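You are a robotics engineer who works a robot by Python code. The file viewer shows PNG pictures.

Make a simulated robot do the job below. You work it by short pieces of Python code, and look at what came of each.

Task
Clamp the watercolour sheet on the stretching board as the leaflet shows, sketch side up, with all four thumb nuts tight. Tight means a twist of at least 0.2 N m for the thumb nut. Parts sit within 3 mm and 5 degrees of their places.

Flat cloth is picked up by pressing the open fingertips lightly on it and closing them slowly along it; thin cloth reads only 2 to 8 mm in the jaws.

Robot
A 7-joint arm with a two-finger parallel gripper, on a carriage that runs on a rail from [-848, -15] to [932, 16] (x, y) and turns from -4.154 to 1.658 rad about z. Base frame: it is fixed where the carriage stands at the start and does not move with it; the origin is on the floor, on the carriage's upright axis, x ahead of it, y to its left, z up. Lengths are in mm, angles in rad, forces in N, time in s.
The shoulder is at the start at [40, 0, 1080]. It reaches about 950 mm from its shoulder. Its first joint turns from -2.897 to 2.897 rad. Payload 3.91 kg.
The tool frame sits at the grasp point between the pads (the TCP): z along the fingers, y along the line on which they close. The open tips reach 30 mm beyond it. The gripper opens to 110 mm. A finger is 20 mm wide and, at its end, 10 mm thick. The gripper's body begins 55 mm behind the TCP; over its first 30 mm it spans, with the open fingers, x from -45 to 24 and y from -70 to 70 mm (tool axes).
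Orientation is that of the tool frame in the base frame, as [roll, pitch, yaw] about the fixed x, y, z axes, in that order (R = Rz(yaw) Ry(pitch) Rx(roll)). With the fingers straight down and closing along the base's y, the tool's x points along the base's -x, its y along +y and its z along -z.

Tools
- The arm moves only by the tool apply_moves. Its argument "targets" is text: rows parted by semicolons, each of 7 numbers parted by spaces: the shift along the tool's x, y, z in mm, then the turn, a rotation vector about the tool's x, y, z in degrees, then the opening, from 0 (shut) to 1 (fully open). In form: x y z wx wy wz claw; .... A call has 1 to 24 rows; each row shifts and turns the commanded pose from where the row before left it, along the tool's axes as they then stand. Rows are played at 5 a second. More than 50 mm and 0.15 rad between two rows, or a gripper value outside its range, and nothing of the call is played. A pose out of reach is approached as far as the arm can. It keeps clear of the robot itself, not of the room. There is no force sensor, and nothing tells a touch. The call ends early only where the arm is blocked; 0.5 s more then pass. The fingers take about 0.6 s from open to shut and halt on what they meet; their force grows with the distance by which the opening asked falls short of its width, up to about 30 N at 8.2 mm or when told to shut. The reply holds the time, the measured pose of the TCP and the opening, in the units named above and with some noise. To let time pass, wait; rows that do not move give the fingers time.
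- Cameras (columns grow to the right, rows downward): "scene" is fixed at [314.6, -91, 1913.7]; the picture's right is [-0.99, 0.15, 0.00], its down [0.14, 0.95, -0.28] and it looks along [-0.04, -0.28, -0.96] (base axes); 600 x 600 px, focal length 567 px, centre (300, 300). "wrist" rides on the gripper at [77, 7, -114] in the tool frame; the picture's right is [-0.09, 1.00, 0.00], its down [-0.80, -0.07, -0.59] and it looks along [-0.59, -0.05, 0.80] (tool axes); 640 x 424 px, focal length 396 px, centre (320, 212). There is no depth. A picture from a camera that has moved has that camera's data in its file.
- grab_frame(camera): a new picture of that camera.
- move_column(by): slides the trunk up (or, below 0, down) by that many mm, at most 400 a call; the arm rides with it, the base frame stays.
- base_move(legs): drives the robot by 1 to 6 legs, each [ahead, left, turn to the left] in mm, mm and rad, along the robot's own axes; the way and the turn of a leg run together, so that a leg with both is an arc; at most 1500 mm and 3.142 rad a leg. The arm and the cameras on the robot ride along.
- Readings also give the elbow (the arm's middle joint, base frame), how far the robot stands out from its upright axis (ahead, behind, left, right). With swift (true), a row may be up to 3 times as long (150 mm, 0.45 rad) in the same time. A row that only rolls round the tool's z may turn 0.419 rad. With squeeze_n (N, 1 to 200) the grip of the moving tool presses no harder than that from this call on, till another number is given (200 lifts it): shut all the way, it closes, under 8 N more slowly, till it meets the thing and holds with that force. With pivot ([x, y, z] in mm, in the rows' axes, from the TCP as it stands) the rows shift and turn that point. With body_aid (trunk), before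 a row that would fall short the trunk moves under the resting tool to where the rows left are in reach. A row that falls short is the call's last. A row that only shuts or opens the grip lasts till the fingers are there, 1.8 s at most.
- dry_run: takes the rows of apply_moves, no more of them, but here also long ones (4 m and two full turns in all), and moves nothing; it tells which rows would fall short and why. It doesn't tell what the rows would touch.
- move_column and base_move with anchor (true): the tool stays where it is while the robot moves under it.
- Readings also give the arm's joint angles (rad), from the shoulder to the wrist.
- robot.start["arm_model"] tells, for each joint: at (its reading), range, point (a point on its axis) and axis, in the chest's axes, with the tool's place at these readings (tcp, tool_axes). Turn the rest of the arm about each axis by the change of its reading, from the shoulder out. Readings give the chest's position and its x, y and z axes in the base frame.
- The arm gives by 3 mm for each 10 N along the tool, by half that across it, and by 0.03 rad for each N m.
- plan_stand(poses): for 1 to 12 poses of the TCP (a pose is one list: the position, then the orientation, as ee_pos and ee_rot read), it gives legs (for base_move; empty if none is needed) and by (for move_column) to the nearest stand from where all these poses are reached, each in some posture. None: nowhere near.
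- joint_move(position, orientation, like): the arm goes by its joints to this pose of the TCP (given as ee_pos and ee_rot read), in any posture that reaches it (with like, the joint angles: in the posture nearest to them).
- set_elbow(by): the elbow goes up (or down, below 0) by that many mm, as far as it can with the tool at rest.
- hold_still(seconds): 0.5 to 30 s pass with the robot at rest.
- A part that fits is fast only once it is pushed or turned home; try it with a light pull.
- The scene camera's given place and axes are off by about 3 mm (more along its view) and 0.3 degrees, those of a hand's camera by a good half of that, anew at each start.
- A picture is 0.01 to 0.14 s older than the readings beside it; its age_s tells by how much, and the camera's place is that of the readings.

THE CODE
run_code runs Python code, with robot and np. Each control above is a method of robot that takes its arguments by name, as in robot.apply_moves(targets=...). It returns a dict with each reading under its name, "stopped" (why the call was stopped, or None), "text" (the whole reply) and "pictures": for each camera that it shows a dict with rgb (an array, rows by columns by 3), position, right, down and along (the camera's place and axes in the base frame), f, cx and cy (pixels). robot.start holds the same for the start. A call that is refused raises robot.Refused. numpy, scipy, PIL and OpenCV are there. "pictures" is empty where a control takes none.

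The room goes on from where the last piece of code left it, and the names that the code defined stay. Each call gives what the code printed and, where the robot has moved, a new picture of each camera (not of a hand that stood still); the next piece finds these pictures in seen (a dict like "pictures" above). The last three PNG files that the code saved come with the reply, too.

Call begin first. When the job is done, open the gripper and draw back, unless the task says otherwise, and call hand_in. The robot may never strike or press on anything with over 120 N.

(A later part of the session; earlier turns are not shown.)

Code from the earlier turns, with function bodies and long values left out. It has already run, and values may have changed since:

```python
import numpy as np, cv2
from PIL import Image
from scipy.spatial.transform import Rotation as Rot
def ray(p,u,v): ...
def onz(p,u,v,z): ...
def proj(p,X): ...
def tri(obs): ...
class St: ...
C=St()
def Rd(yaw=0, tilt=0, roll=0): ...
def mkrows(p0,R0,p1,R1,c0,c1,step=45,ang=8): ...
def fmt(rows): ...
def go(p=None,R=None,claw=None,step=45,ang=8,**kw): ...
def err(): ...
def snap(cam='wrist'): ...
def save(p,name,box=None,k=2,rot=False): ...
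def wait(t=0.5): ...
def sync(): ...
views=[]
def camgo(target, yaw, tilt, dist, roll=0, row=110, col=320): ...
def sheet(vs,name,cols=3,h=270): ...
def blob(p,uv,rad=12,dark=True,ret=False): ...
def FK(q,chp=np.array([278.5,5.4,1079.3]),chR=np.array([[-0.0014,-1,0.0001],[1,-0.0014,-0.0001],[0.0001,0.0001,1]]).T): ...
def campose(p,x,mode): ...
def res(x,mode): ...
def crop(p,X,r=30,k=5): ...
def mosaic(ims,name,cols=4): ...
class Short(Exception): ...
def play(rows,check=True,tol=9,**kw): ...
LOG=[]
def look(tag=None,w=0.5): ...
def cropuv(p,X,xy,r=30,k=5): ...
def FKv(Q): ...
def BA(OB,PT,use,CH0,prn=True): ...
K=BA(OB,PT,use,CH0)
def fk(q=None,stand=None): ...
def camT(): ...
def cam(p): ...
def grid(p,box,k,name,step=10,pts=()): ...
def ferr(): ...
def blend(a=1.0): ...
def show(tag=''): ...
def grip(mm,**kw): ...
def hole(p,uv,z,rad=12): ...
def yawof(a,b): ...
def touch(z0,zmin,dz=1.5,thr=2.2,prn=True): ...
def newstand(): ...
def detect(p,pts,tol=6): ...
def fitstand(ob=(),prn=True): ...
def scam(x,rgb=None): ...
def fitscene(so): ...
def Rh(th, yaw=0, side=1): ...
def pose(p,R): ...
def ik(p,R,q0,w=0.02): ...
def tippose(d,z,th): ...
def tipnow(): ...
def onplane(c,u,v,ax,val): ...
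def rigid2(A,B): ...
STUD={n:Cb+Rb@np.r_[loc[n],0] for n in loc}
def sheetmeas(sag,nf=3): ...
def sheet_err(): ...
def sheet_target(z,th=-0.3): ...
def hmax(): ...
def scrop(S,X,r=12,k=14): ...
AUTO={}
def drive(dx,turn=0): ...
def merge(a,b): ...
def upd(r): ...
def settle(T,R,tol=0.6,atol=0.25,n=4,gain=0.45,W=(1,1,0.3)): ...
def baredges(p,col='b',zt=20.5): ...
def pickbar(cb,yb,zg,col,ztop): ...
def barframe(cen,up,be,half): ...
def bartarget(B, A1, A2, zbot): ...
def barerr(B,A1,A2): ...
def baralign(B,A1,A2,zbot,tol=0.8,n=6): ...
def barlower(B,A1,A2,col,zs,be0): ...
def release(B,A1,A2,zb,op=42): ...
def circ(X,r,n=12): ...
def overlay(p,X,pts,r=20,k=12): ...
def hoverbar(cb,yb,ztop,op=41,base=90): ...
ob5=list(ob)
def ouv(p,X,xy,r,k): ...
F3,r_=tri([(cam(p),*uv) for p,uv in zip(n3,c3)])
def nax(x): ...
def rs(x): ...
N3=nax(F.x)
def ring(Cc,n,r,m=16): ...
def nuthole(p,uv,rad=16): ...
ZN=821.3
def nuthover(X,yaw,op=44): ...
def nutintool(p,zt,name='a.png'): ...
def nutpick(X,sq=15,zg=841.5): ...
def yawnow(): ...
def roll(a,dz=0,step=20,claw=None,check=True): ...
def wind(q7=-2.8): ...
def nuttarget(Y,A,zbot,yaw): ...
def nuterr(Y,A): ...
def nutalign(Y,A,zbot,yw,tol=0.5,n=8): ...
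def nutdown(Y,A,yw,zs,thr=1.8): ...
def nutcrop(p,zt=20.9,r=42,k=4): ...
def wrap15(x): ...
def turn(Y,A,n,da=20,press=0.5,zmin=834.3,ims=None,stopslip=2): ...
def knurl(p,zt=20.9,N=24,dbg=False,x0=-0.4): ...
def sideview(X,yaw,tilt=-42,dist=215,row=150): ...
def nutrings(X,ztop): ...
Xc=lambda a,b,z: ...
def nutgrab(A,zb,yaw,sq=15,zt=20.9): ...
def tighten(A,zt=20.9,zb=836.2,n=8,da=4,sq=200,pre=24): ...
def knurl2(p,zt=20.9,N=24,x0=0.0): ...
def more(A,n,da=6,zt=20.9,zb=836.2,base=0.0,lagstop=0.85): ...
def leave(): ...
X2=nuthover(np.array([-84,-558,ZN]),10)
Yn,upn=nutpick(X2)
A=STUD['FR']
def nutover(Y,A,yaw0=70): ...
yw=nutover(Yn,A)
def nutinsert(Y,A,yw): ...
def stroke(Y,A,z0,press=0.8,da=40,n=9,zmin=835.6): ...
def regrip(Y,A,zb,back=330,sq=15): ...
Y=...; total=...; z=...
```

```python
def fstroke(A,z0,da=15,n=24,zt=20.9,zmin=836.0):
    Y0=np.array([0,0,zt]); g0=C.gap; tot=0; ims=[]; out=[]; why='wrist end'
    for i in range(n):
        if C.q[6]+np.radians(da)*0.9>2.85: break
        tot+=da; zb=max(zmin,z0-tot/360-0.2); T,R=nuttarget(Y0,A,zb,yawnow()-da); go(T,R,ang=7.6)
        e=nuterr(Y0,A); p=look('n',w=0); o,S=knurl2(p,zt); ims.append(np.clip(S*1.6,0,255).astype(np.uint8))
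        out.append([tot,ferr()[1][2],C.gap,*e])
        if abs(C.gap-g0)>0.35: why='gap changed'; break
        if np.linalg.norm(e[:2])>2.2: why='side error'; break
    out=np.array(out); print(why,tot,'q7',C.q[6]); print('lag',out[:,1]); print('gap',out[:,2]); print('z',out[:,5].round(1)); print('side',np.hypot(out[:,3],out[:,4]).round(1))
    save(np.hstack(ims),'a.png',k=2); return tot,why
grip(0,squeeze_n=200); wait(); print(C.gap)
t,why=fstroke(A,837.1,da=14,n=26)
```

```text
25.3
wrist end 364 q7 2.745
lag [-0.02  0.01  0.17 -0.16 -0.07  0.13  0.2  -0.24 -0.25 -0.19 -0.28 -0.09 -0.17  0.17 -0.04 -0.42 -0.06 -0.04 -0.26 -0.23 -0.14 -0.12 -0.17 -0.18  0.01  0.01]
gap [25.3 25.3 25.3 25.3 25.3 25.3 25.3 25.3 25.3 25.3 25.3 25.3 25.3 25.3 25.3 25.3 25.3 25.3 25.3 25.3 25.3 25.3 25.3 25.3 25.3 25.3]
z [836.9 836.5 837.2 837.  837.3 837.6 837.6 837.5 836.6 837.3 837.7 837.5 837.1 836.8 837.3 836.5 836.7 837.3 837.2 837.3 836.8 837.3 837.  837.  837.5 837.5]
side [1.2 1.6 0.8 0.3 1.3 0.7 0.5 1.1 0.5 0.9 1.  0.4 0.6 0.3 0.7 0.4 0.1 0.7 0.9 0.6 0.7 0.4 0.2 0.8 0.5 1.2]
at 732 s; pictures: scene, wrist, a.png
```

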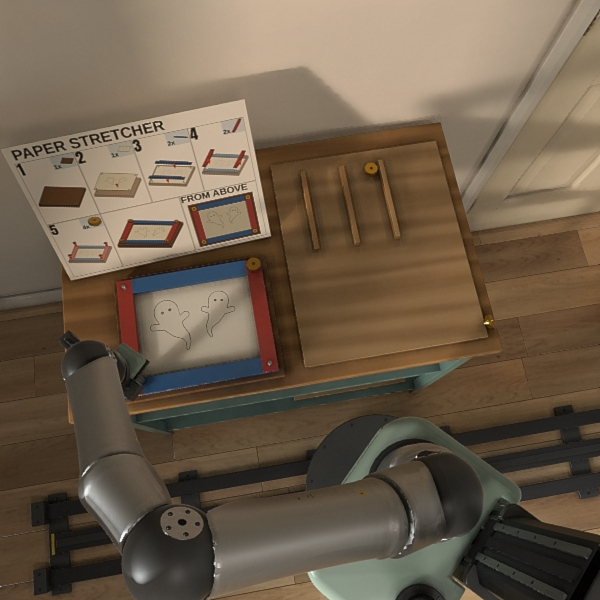

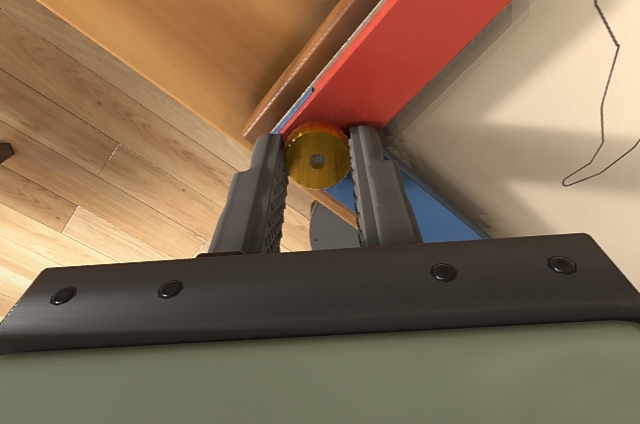

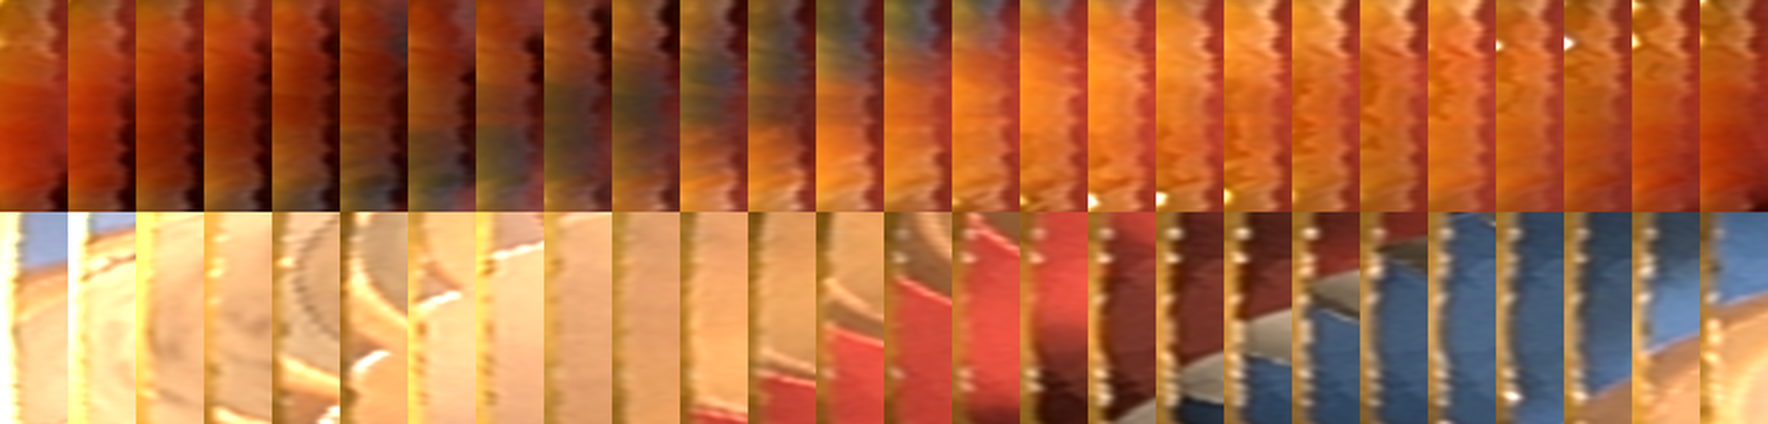

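```python
Y=regrip(Y,A,836.2,back=364,sq=200)
t,why=fstroke(A,836.3,da=14,n=26)
```

```text
trunk reading 1084.1 -> 1083.4
regrip [ -0.8   -0.08 836.71] gap 25.5 q7 -2.447 [-0.06 -0.13  0.09]
trunk reading 1083.4 -> 1083.8
gap changed 168 q7 -0.108
lag [0.12 0.18 0.21 0.34 0.52 0.53 0.59 0.62 0.93 0.5  0.47 0.4 ]
gap [25.5 25.4 25.4 25.4 25.4 25.4 25.4 25.5 25.5 25.5 25.5 26.2]
z [836.2 836.3 836.6 837.2 836.4 836.9 836.6 836.  835.7 836.2 835.7 836.5]
side [1.1 0.3 0.2 1.2 0.2 0.9 0.9 1.5 0.8 1.2 0.9 1.2]
at 750 s; pictures: scene, wrist, a.png
```

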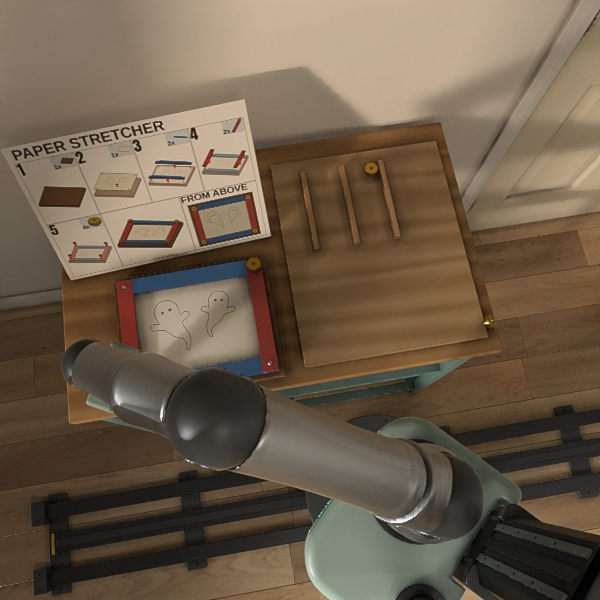

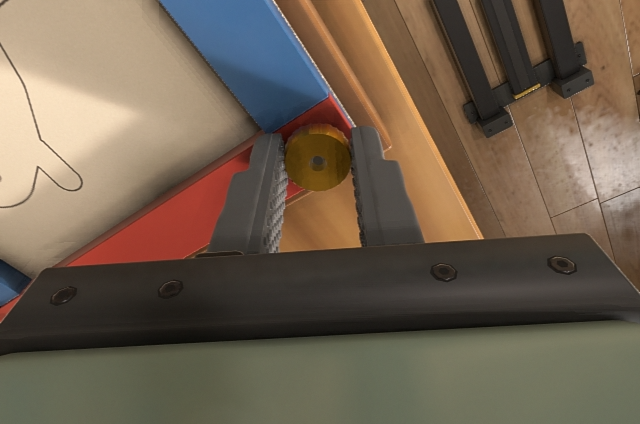

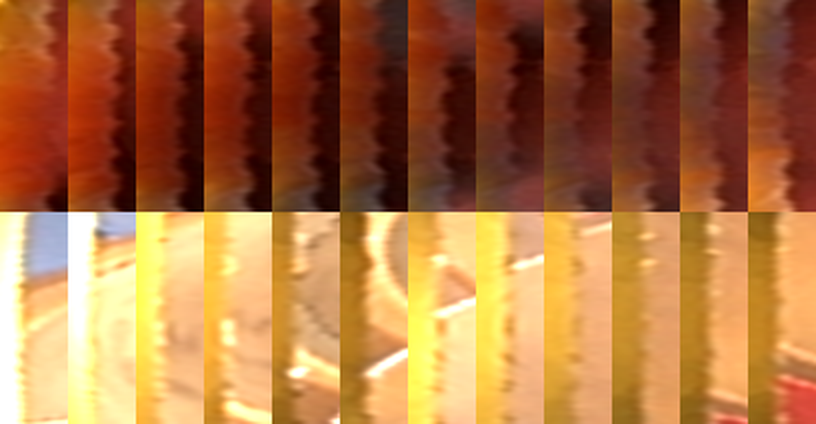

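```python
leave(); print(yawnow())
go([400,-400,960],Rd(60)); go([150,-560,950],Rd(90))
X4=nuthover(np.array([66.8,-678.4,ZN]),91)
```

```text
yaw 62.86167163612393 [-0.37  0.61 -0.1   1.73  0.08  0.81 -0.08]
62.86167163612393
trunk reading 1083.8 -> 1084.2
nut at [  67.23 -678.33  821.3 ] expected [  66.8 -678.4  821.3]
at 759 s; pictures: scene, wrist, a.png
```

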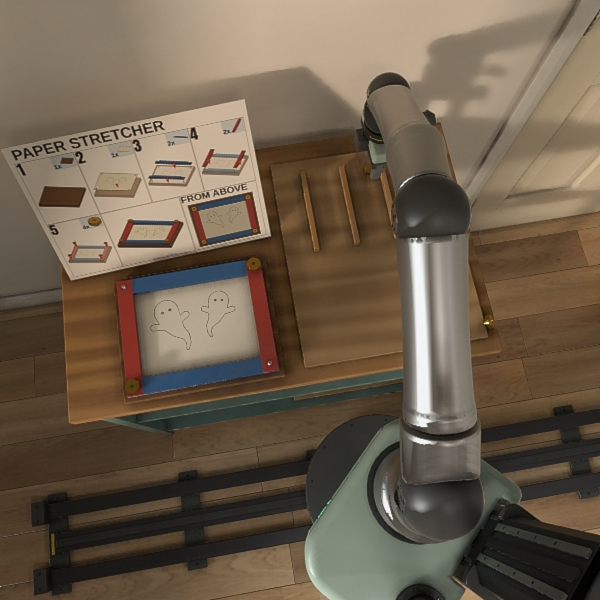

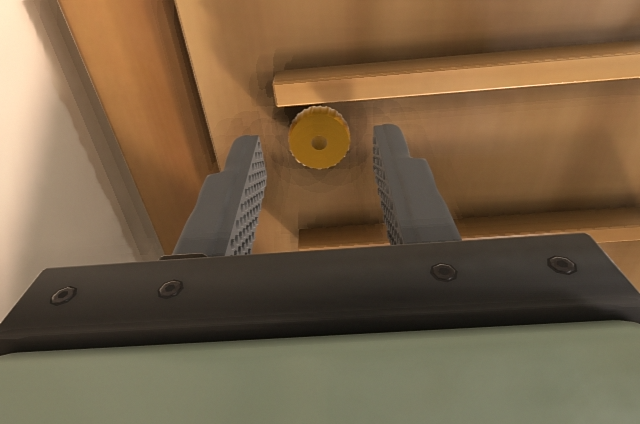

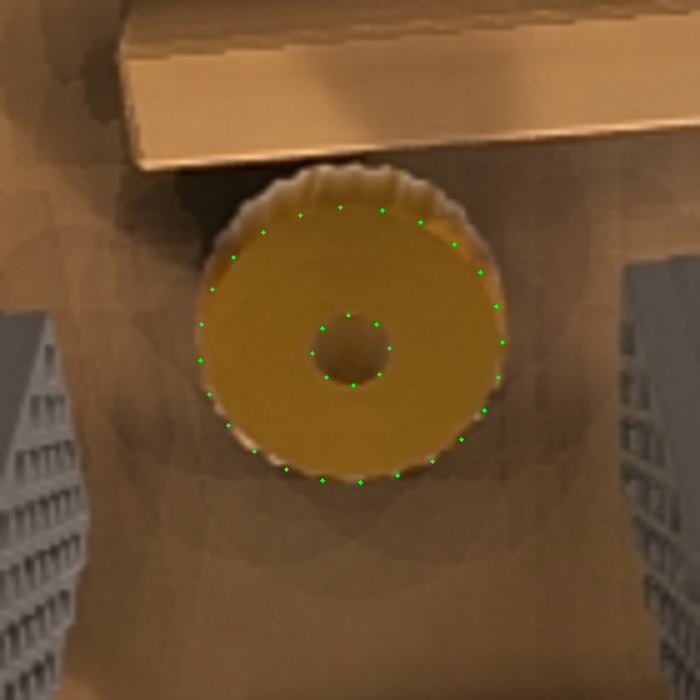

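```python
Yn,upn=nutpick(X4)
go(C.cp+[0,20,60]); go([150,-450,935])
A=STUD['BR']
yw=nutover(Yn,A)
```

```text
down t 761.5 fk [  66.83 -678.26  841.62] cmd [  67.23 -678.33  841.5 ] err [-0.4   0.07  0.12] [ 0.05  0.03 -0.22] gap 43.7 q [ 0.84  1.05 -0.05  1.19  0.05  0.9  -1.7 ]
gap 26.4
gap 26.3 zt 20.315794200185792 tilt [-0.03 -0.05]
on tray [-1.73 -0.18 20.32]
held [-1.63 -0.07 20.32] 26.3
trunk reading 1084.1 -> 1084.7
 t 772.2 fk [ 602.57 -481.3   933.15] cmd [ 603.06 -481.6   935.  ] err [-0.49  0.3  -1.85] [ 0.06 -0.06 -0.1 ] gap 26.3 q [ 0.19  0.97  0.42  1.16 -0.39  1.1  -2.62]
-150.8285515627231 ["joints allow a turn about the tool's z of: [6.283, -0.524]"]
[ -0.48   0.3  875.52] [-0.19  0.01 20.32]
at 773 s; pictures: scene, wrist, a.png, b.png
```

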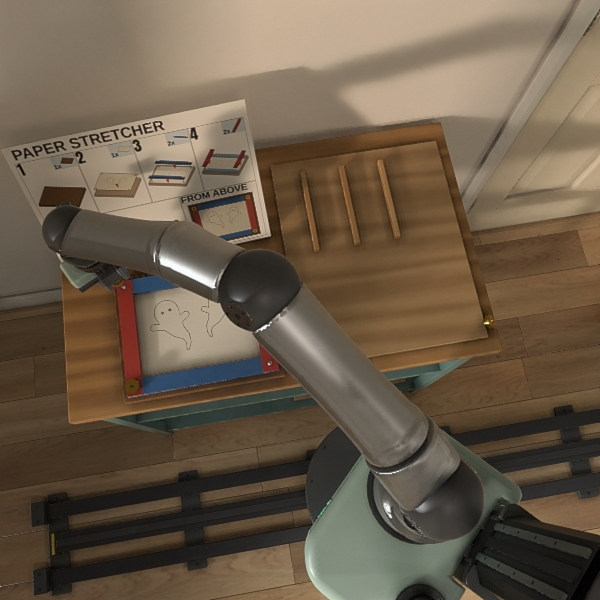

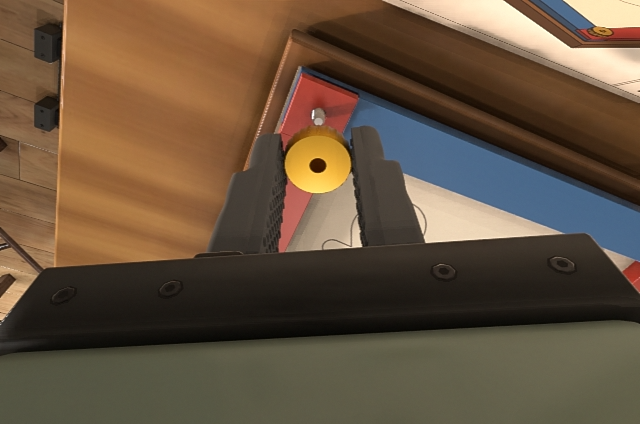

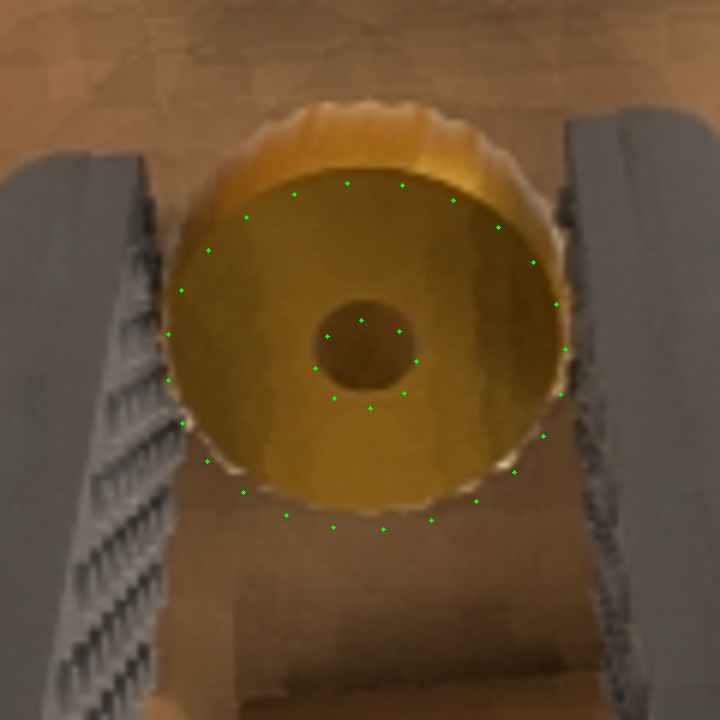

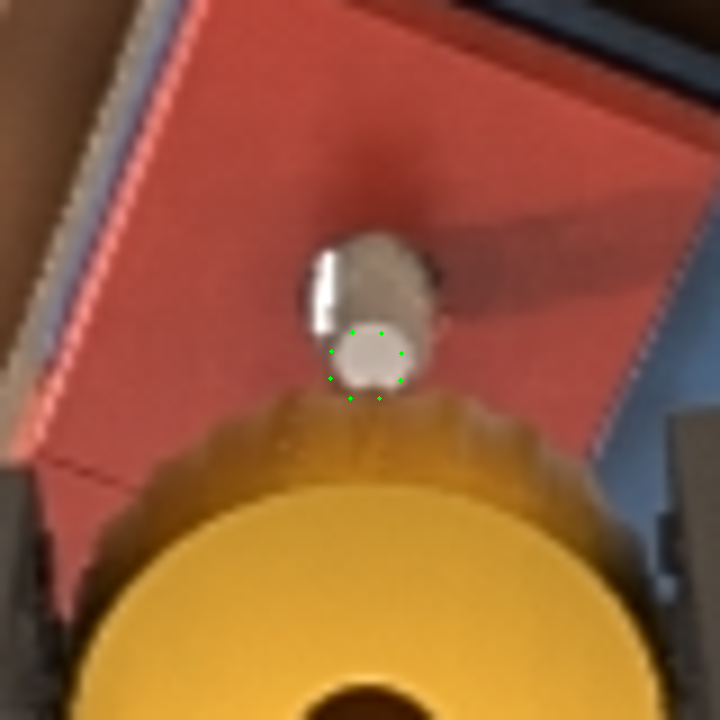

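```python
Yn=np.array([-0.19,0.01,20.32]); p=views[-1]
As=onz(cam(p),*ouv(p,A,(373,356),40,9),846.8); print(As-A); A=A+0.6*(As-A)
e=nutinsert(Yn,A,yw)
```

```text
[-0.15 -0.65 -0.  ]
[ -0.83  -0.89 849.19] [ 0.09 -0.02 -0.27]
[ -0.85  -0.54 849.01] [0.07 0.03 0.24]
[  0.27   0.07 849.31] [ 0.03 -0.01  0.33]
847.3 [  0.04   0.86 847.81] ez 0.5
845.8 [  0.79   1.49 845.44] ez -0.4
844.3 [  0.71   1.06 843.38] ez -0.9
842.8 [  0.85   1.22 842.09] ez -0.7
841.3 [  0.46   0.49 841.55] ez 0.3
840 [  0.25   0.51 839.61] ez -0.4
838.8 [  1.49   1.61 839.66] ez 0.9
837.6 [  1.79   0.87 839.91] ez 2.3
[-0.12  0.01 20.32]
at 780 s; pictures: scene, wrist, a.png
```

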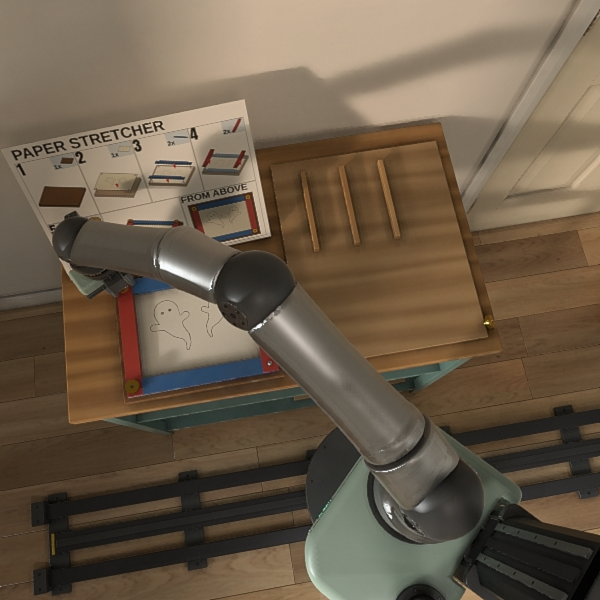

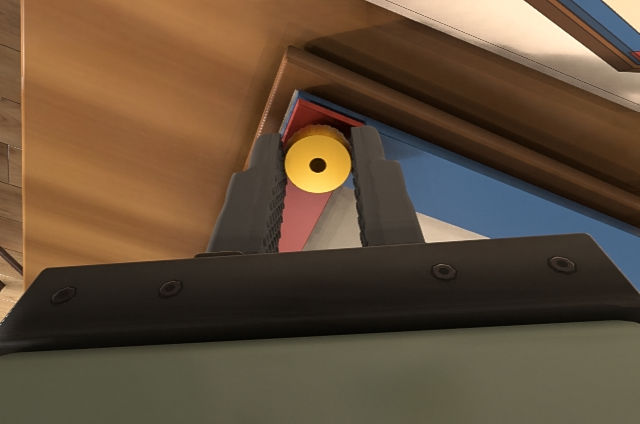

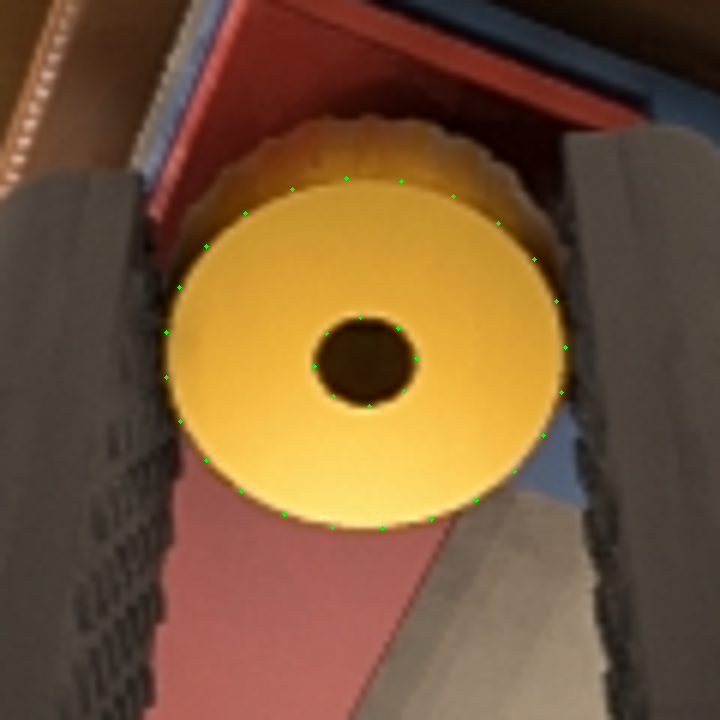

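```python
A=STUD['BR']+[0.4,0.2,0]
z=840.0; Y=Yn; total=0
for k in range(4):
    t=stroke(Y,A,z,press=1.0 if k==0 else 0.4); total+=t; z-=t/360
    if t<320: break
    Y=regrip(Y,A,max(z,836.2),back=t,sq=200 if k==3 else 15)
print(total,z)
```

```text
trunk reading 1085.0 -> 1084.6
turned 320 z [839.3 838.4 838.8 838.8 838.  839.6 839.2 840.2] lag [ 0.14  0.24  0.15  0.22  0.03 -0.01  0.15  0.06] gap [26.2, 26.2, 26.0, 25.9, 25.9, 25.9, 25.9, 25.9] q7 2.353
trunk reading 1084.6 -> 1082.1
trunk reading 1082.1 -> 1084.9
regrip [  0.4    0.77 838.85] gap 25.6 q7 -2.623 [0.17 0.01 0.07]
trunk reading 1084.7 -> 1085.3
turned 320 z [838.6 838.6 838.2 838.2 838.9 837.8 837.8 837.9] lag [-0.01 -0.33 -0.18 -0.06 -0.34 -0.36 -0.26 -0.19] gap [25.6, 25.6, 25.6, 25.6, 25.6, 25.6, 25.6, 25.6] q7 2.354
trunk reading 1085.3 -> 1082.7
trunk reading 1082.7 -> 1082.3
regrip [  0.42   0.04 838.48] gap 26.3 q7 -2.621 [ 0.25  0.22 -0.04]
trunk reading 1082.3 -> 1084.7
turned 320 z [836.3 835.3 836.1 835.6 835.5 836.8 836.1 836.5] lag [-0.21 -0.12 -0.14 -0.07 -0.19 -0.28 -0.1  -0.1 ] gap [26.3, 26.3, 26.3, 26.3, 26.3, 26.3, 26.3, 26.3] q7 2.34
trunk reading 1085.1 -> 1083.3
regrip [  0.37  -0.12 837.71] gap 26.0 q7 -2.628 [ 0.08 -0.1  -0.03]
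trunk reading 1083.4 -> 1082.6
turned 320 z [837.8 837.3 837.2 836.8 837.7 836.5 837.9 837.9] lag [-0.14  0.04 -0.16 -0.03 -0.3   0.07 -0.08  0.17] gap [26.0, 26.0, 26.0, 26.0, 26.0, 26.0, 26.0, 26.0] q7 2.335
trunk reading 1082.5 -> 1084.8
regrip [ -0.56  -0.04 836.2 ] gap 25.0 q7 -2.635 [-0.   -0.13  0.11]
1280 836.4444444444443
at 855 s; pictures: scene, wrist
```

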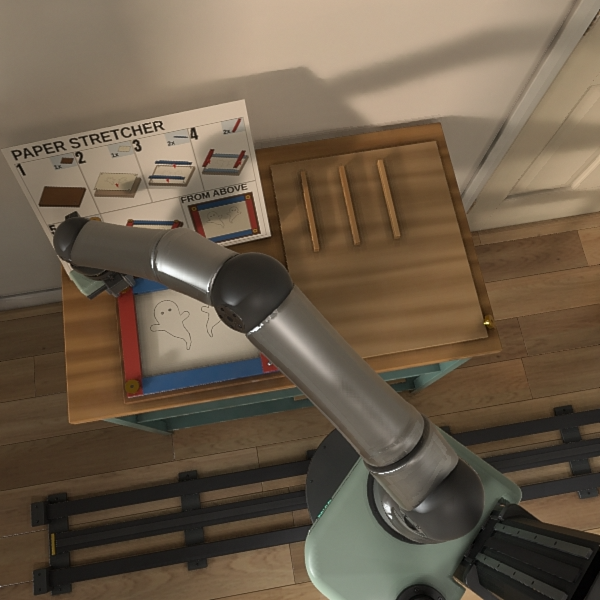

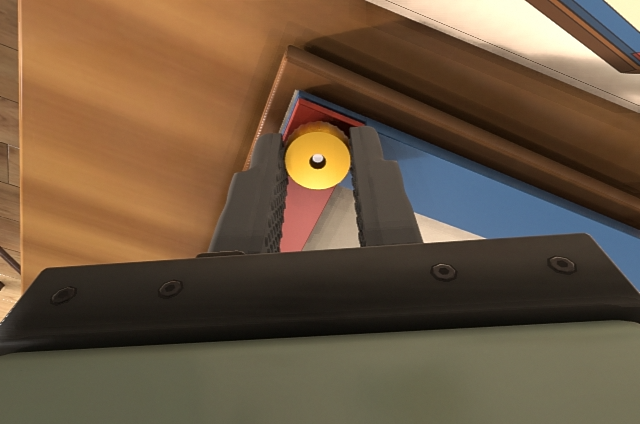

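```python
s5=ob5[0][0]['stand']; print(s5,C.stand,{k:round(K['ch'][k][2],2) for k in K['ch'] if k>=s5})
L=[l for l in LOG if l['stand']>s5]; print(len(L),np.mean([l['p']-fk(l['q'],s5)[0] for l in L],0))
for k in [k for k in K['ch'] if k>s5]: merge(k,s5)
def upd(r):
    C.r=r; C.p=np.array(r['ee_pos'],float); C.R=Rot.from_euler('xyz',r['ee_rot']).as_matrix(); C.gap=r['finger_gap']; C.q=np.array(r['joint angles'])
    if r.get('stopped'): print('STOPPED:',r['stopped'])
    z=r['chest position'][2]
    if C.stand in K['ch'] and abs(z-C.chz)>0.35 and abs(z-K['ch'][C.stand][2])>3.2:
        print('trunk moved',C.chz,'->',z)
        old=C.stand; C.stand=max(K['ch'])+1; K['ch'][C.stand]=K['ch'][old].copy(); AUTO[C.stand]=z
    C.chz=z
    if not LOG or np.abs(LOG[-1]['p']-C.p).max()>0.25 or LOG[-1]['stand']!=C.stand:
        LOG.append(dict(stand=C.stand,p=C.p.copy(),R=C.R.copy(),q=C.q.copy(),ch=np.array(r['chest position']),cR=np.array(r['chest axes']).T))
    if C.stand in AUTO:
        L=[l for l in LOG if l['stand']==C.stand]; z0=K['ch'][C.stand][2]
        K['ch'][C.stand][2]=np.mean([z0+l['p'][2]-fk(l['q'])[0][2] for l in L]+[AUTO[C.stand]])
    return r
print(nuterr(Y,A))
Y=regrip(Y,A,836.4,back=0.01,sq=200)
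t,why=fstroke(A,836.4,da=14,n=26)
```

```text
6 6 {6: np.float64(1084.12)}
numpy/_core/fromnumeric.py:3860: RuntimeWarning: Mean of empty slice.
  return _methods._mean(a, axis=axis, dtype=dtype,
numpy/_core/_methods.py:144: RuntimeWarning: invalid value encountered in scalar divide
  ret = ret.dtype.type(ret / rcount)
0 nan
[ -0.56  -0.04 836.2 ]
regrip [ -0.56  -0.04 836.2 ] gap 25.2 q7 -2.635 [-0.   -0.13  0.01]
gap changed 294 q7 1.911
lag [ 0.13  0.11  0.12 -0.15  0.06 -0.22 -0.02 -0.04 -0.06  0.05 -0.24  0.06  0.2   0.23  0.06  0.34  0.11  0.51  0.46  0.59  0.46]
gap [25.2 25.2 25.2 25.2 25.2 25.2 25.2 25.2 25.2 25.2 25.2 25.2 25.2 25.2 25.2 25.2 25.2 25.3 25.3 25.3 25.8]
z [835.7 837.  836.8 835.8 836.3 836.4 837.4 836.5 837.  837.5 837.  837.3 837.4 837.8 838.6 837.6 838.  837.7 838.3 838.5 838.7]
side [0.5 0.2 0.4 0.7 0.8 0.3 0.5 1.  0.3 0.7 1.3 0.7 0.8 0.3 0.7 1.2 1.2 0.6 0.4 0.7 0.7]
at 874 s; pictures: scene, wrist, a.png
```

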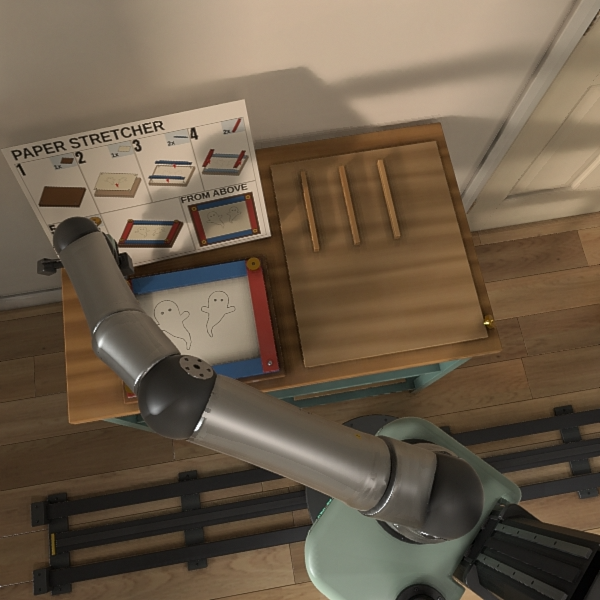

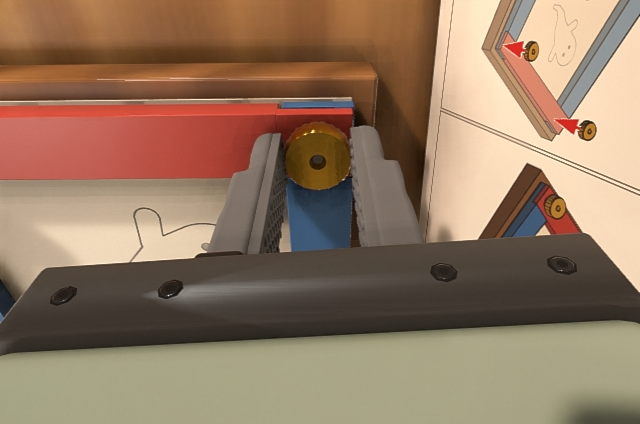

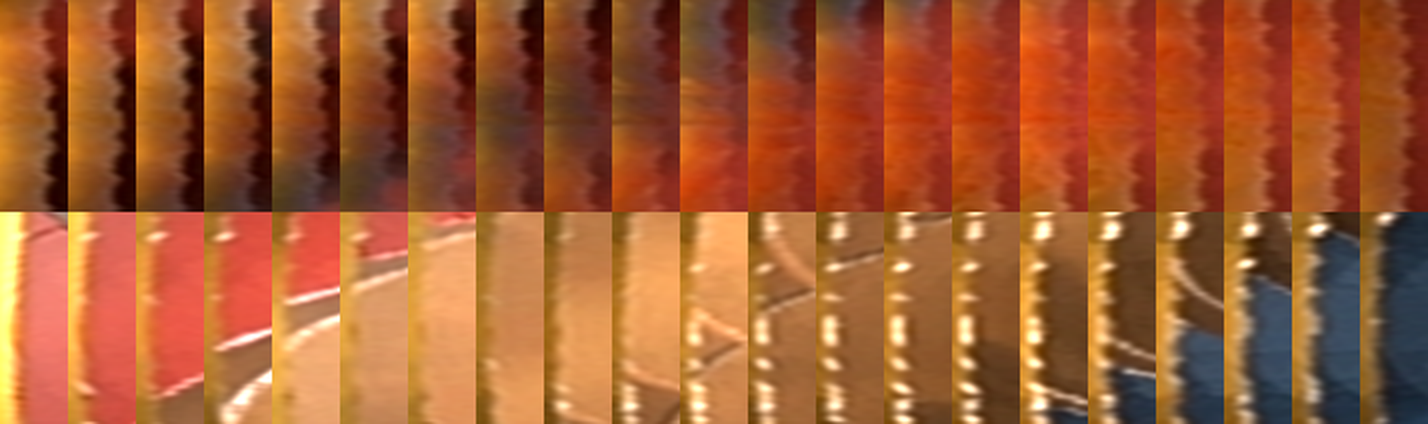

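```python
def retighten(A,zt=20.0,zb=836.2,da=6,n=10,pre=36,back=None):
    Y0=np.array([0,0,zt]); grip(42); go(C.cp+[0,0,3]); roll(-(back or pre+20),step=15); blend(0.6)
    T,R=nuttarget(Y0,A,zb,yawnow()); go(T,R); free=[]
    for i in range(pre//da):
        T,R=nuttarget(Y0,A,zb,yawnow()-da); go(T,R); e=ferr(); free.append(e[1][2]); C.cp=C.cp+0.25*e[0]
    for i in range(3):
        if np.linalg.norm(nuterr(Y0,A)[:2])<0.7: break
        e=ferr()[0]; C.cp=C.cp+0.35*e; go(T,R)
    grip(0,squeeze_n=200); wait(); g0=C.gap; b=np.mean(free); out=[]; ims=[nutcrop(look('n',w=0))]; ns=0
    for i in range(n):
        if C.q[6]+np.radians(da)>2.85: break
        T,R=nuttarget(Y0,A,zb,yawnow()-da); go(T,R); e=nuterr(Y0,A); out.append([ferr()[1][2]-b,C.gap,np.hypot(*e[:2])]); ims.append(nutcrop(look('n',w=0)))
        if abs(C.gap-g0)>0.35: ns+=1
        if ns>=1 or out[-1][2]>2.2: break
    out=np.array(out); print('free',np.round(np.array(free)-b,2),'g0',g0); print('lag',out[:,0],'gap',out[:,1],'side',out[:,2]); print('torque est',np.radians(out[:,0])/0.03); mosaic(ims,'a.png',cols=6)
retighten(A,back=110)
```

```text
free [-0.05  0.08 -0.07 -0.04  0.2  -0.11] g0 25.3
lag [0.52 0.38] gap [25.2 25.7] side [0.77 0.59]
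torque est [0.3  0.22]
at 884 s; pictures: scene, wrist
```

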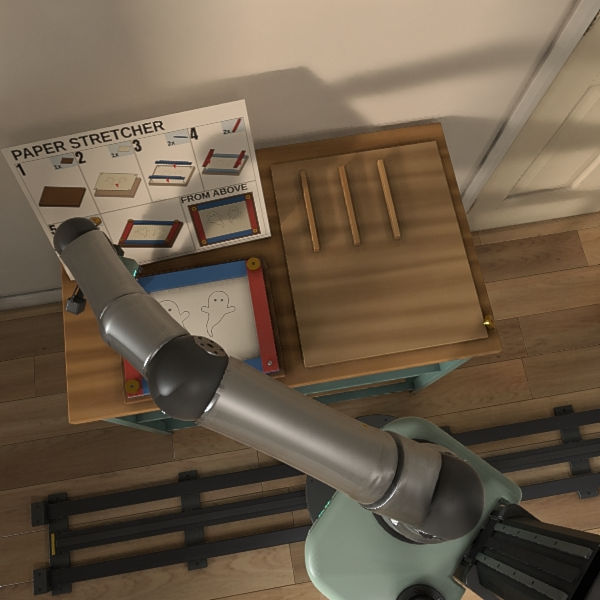

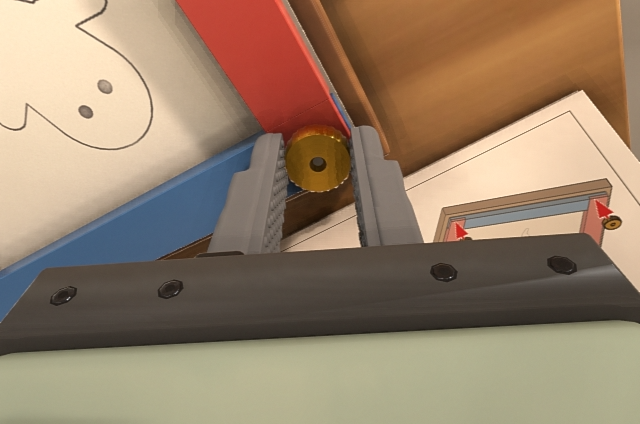

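```python
leave(); print(yawnow())
go([400,-400,980],Rd(0)); go([0,-380,980],Rd(-20))
def nutR(N,side=1):
    z=-N; x=np.array([0,0,1.])-z*z[2]; x=side*x/np.linalg.norm(x); return np.c_[x,np.cross(z,x),z]
for side in(1,-1):
    R=nutR(N3,side); Tg=F3+N3*22.3; cp_,cR_=C.cp,C.cR; rows=[]
    for T,RR in [([-110,-311,950],Rd(-90*side+1.7)),(Tg+N3*70,R),(Tg,R),(Tg+[0,0,60],R),([-20,-400,900],Rd(-90*side))]:
        rows+=mkrows(cp_,cR_,np.array(T,float),RR,1,1,step=1000,ang=170); cp_,cR_=np.array(T,float),RR
    print(side,R,robot.dry_run(targets=fmt(rows))['text'])
```

```text
yaw -22.286386384237815 [-0.3   0.96 -0.52  1.15  0.47  1.14  0.95]
-22.286386384237815
1 [[ 0.61  0.03  0.79]
 [ 0.02 -1.    0.02]
 [ 0.79  0.   -0.61]] every row is in reach
-1 [[-0.61 -0.03  0.79]
 [-0.02  1.    0.02]
 [-0.79  0.   -0.61]] every row is in reach
at 890 s; pictures: scene, wrist
```

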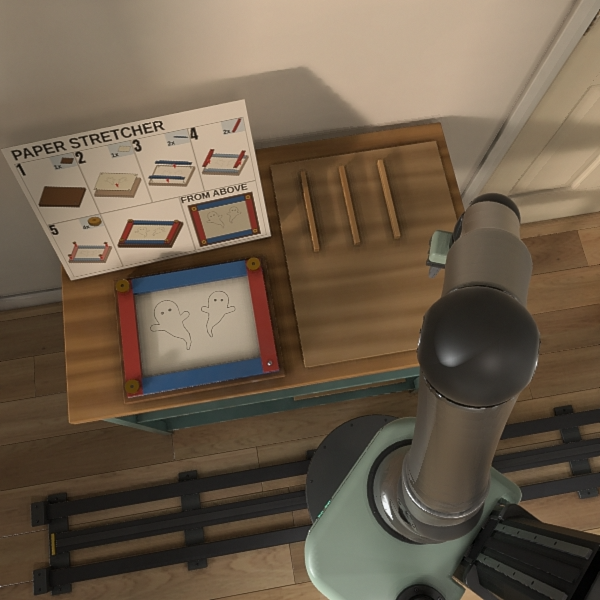

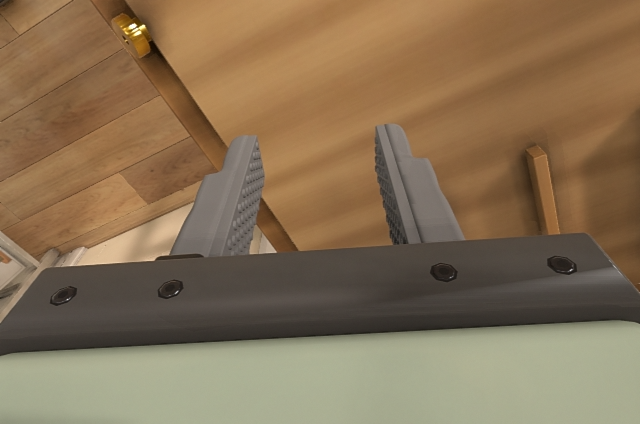

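```python
R3=nutR(N3,1); Tg=F3+N3*22.3+R3[:,0]*1.0
go([-110,-311,950],Rd(-88.3),claw=50/110); go(Tg+N3*70+[0,0,20],R3,step=25,ang=6); blend(0.6); go(Tg+N3*35,R3,step=12); show()
p=look('n3'); Image.fromarray(overlay(p,F3,ring(F3,N3,13,24)+ring(F3,N3,3.3,8)+ring(F3-9*N3,N3,13,24),r=55,k=7)).save('a.png')
```

```text
t 895.7 fk [-153.35 -309.93  851.  ] cmd [-154.   -312.19  850.84] err [0.65 2.27 0.16] [-0.02  0.16 -0.32] gap 50.6 q [ 1.33  1.04 -0.59  1.74  0.81  1.56 -0.08]
at 896 s; pictures: scene, wrist, a.png
```

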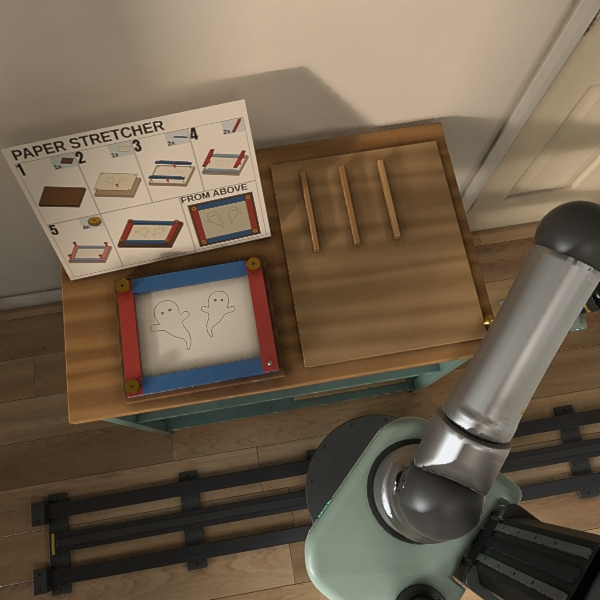

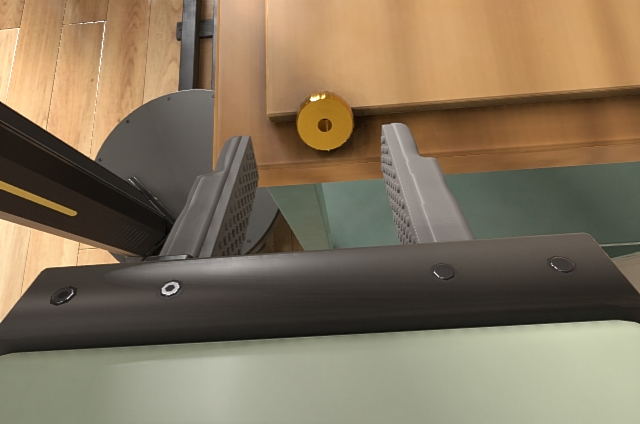

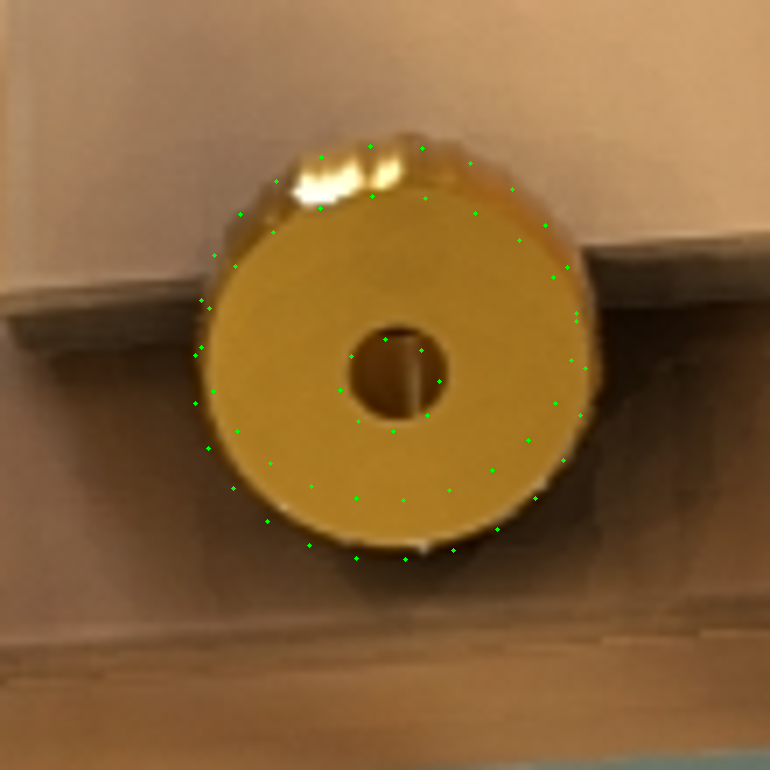

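```python
o,d=ray(cam(p),*ouv(p,F3,(398,373),55,7)); F3b=o+d*((F3-o)@N3)/(d@N3); print(F3b-F3)
Tg=F3b+N3*22.3+R3[:,0]*0.5
blend(0.7); go(Tg+N3*14,R3,step=8); blend(0.4); go(Tg+N3*5,R3,step=5); blend(0.3); go(Tg,R3,step=3); settle(Tg,R3,tol=0.8,atol=0.4,n=2,gain=0.3,W=(1,1,1)); show()
tp,tR=fk(); print('lowest tip corner',tp+tR@np.array([-10,0,30.8]))
grip(36); p=look('n3'); Image.fromarray(overlay(p,F3b,ring(F3b,N3,13,24)+ring(F3b,N3,3.3,8),r=65,k=6)).save('a.png')
```

```text
[ 0.53 -0.64  0.65]
 t 898.8 fk [-125.78 -312.32  829.85] cmd [-126.17 -312.01  829.6 ] err [ 0.39 -0.31  0.25] [0.01 0.12 0.1 ] gap 50.6 q [ 1.3   1.06 -0.56  1.8   0.84  1.5  -0.1 ]
lowest tip corner [-107.68 -311.74  803.  ]
at 900 s; pictures: scene, wrist, a.png
```

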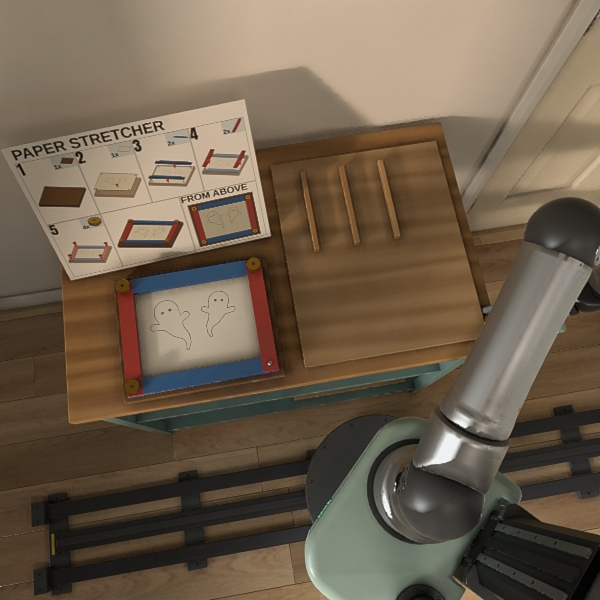

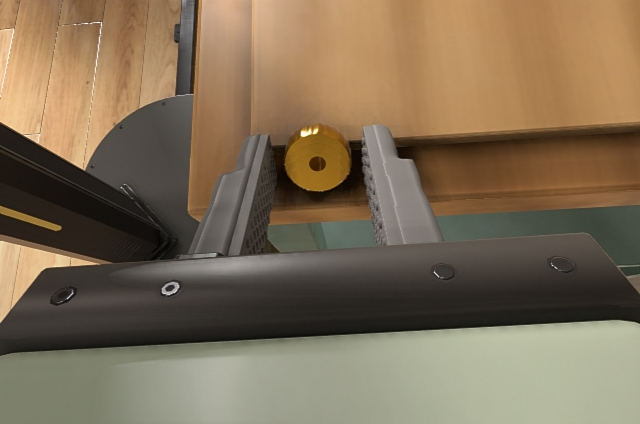

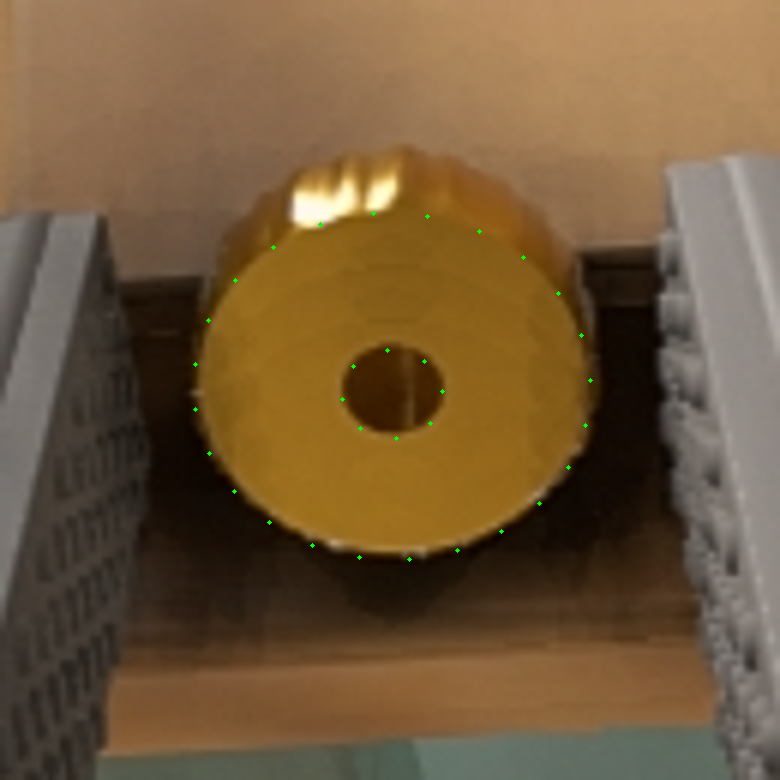

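```python
print(grip(0,squeeze_n=6)); wait(); print(C.gap); print(grip(0,squeeze_n=22)); wait(); print(C.gap)
go(C.cp+[-2,0,12],step=4); print(nutintool(look('n'),22.3,'b.png'),C.gap)
go(C.cp+[25,0,40],step=12); go([-20,-400,890],Rd(-88.3),step=20,ang=6); show()
Y3=nutintool(look('n'),22.3); print(Y3,C.gap)
```

```text
25.7
25.7
25.6
25.6
[-0.57 -0.11 22.3 ] 25.6
 t 907.9 fk [ -20.65 -400.51  891.31] cmd [ -20. -400.  890.] err [-0.65 -0.51  1.31] [-0.02 -0.38 -0.07] gap 25.6 q [ 0.45  0.66 -0.83  2.21  0.86  0.65  0.41]
[-0.56 -0.06 22.3 ] 25.6
at 908 s; pictures: scene, wrist, b.png, a.png
```

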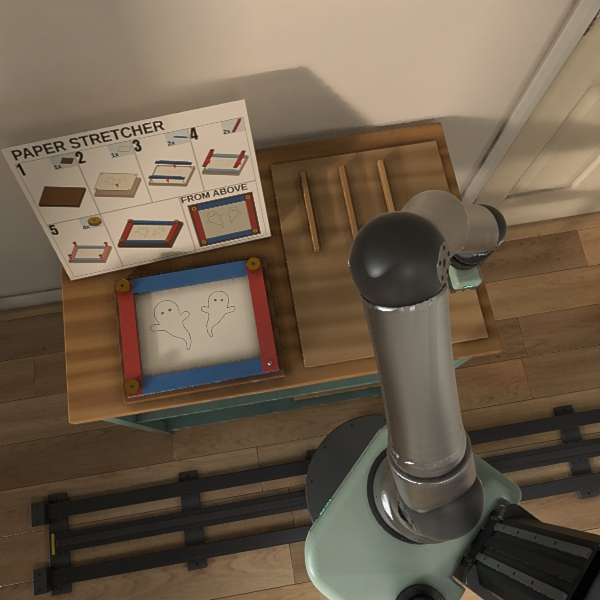

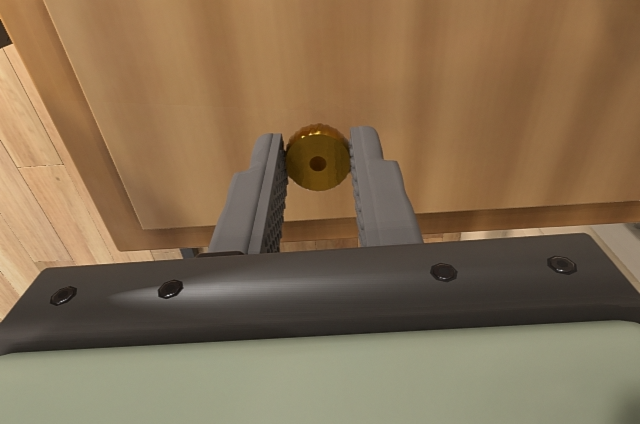

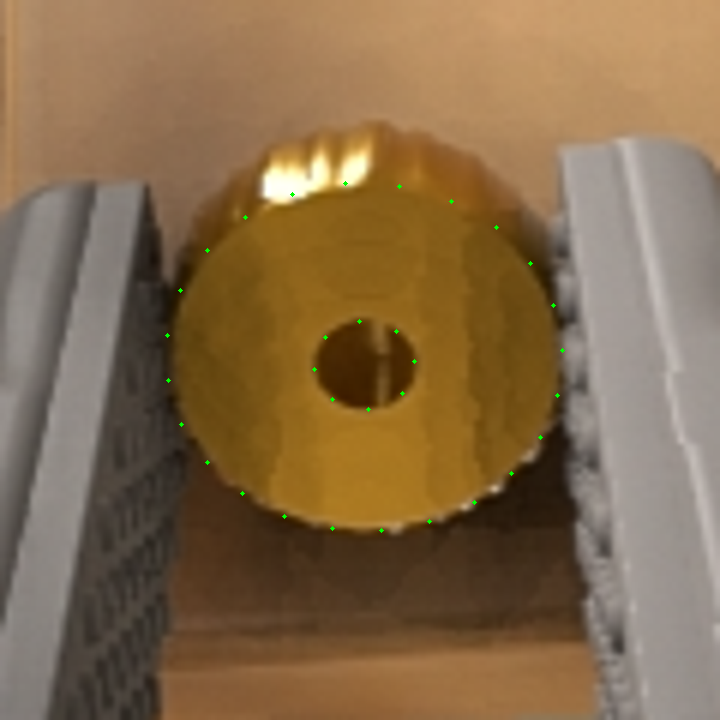

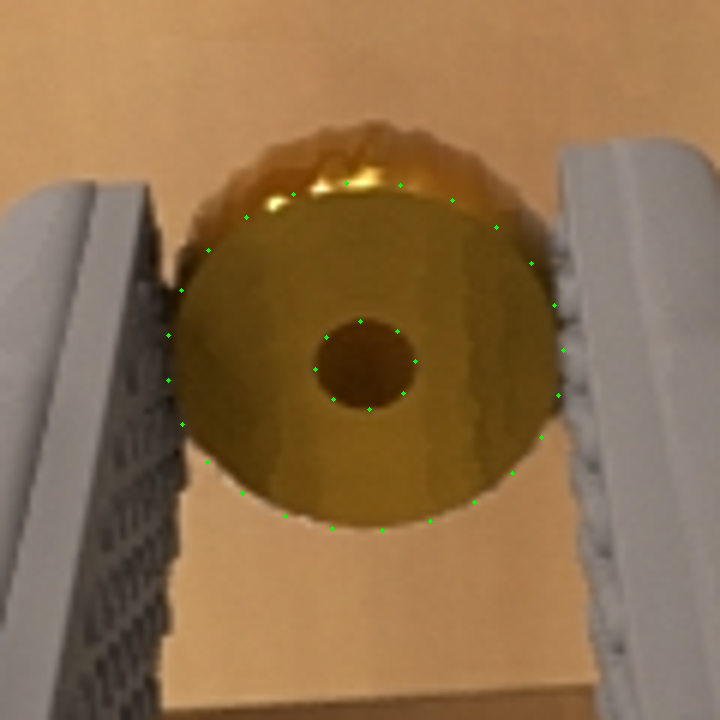

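```python
blend(0.7); go([-20,-400,850],Rd(-88.3),step=12); zt=touch(846,838,dz=1.2,thr=1.5)
go([C.cp[0],C.cp[1],zt]); grip(44); go(C.cp+[0,0,25],step=10)
X3=nuthover(np.array([-20.6,-400,ZN]),0)
Yn,upn=nutpick(X3)
```

```text
z 846.0 fk [ -19.47 -399.29  846.15] err [0.53 0.71 0.15]
z 844.8 fk [ -19.63 -398.97  844.89] err [0.37 1.03 0.09]
z 843.5999999999999 fk [ -19.21 -399.93  844.16] err [0.79 0.07 0.56]
z 842.3999999999999 fk [ -19.58 -399.17  843.19] err [0.42 0.83 0.79]
z 841.1999999999998 fk [ -19.78 -400.18  843.46] err [ 0.22 -0.18  2.26]
nut at [ -20.25 -399.6   821.3 ] expected [ -20.6 -400.   821.3]
down t 920.2 fk [ -20.34 -399.13  840.73] cmd [ -20.25 -399.6   841.5 ] err [-0.09  0.47 -0.77] [-0.15 -0.03 -0.03] gap 44.2 q [ 0.83  0.64 -0.37  2.21  0.61  0.39 -0.93]
gap 25.5
gap 25.5 zt 19.432761435077282 tilt [0.22 0.06]
on tray [-0.12  0.1  19.43]
held [-0.14  0.08 19.43] 25.5
at 924 s; pictures: scene, wrist, a.png
```

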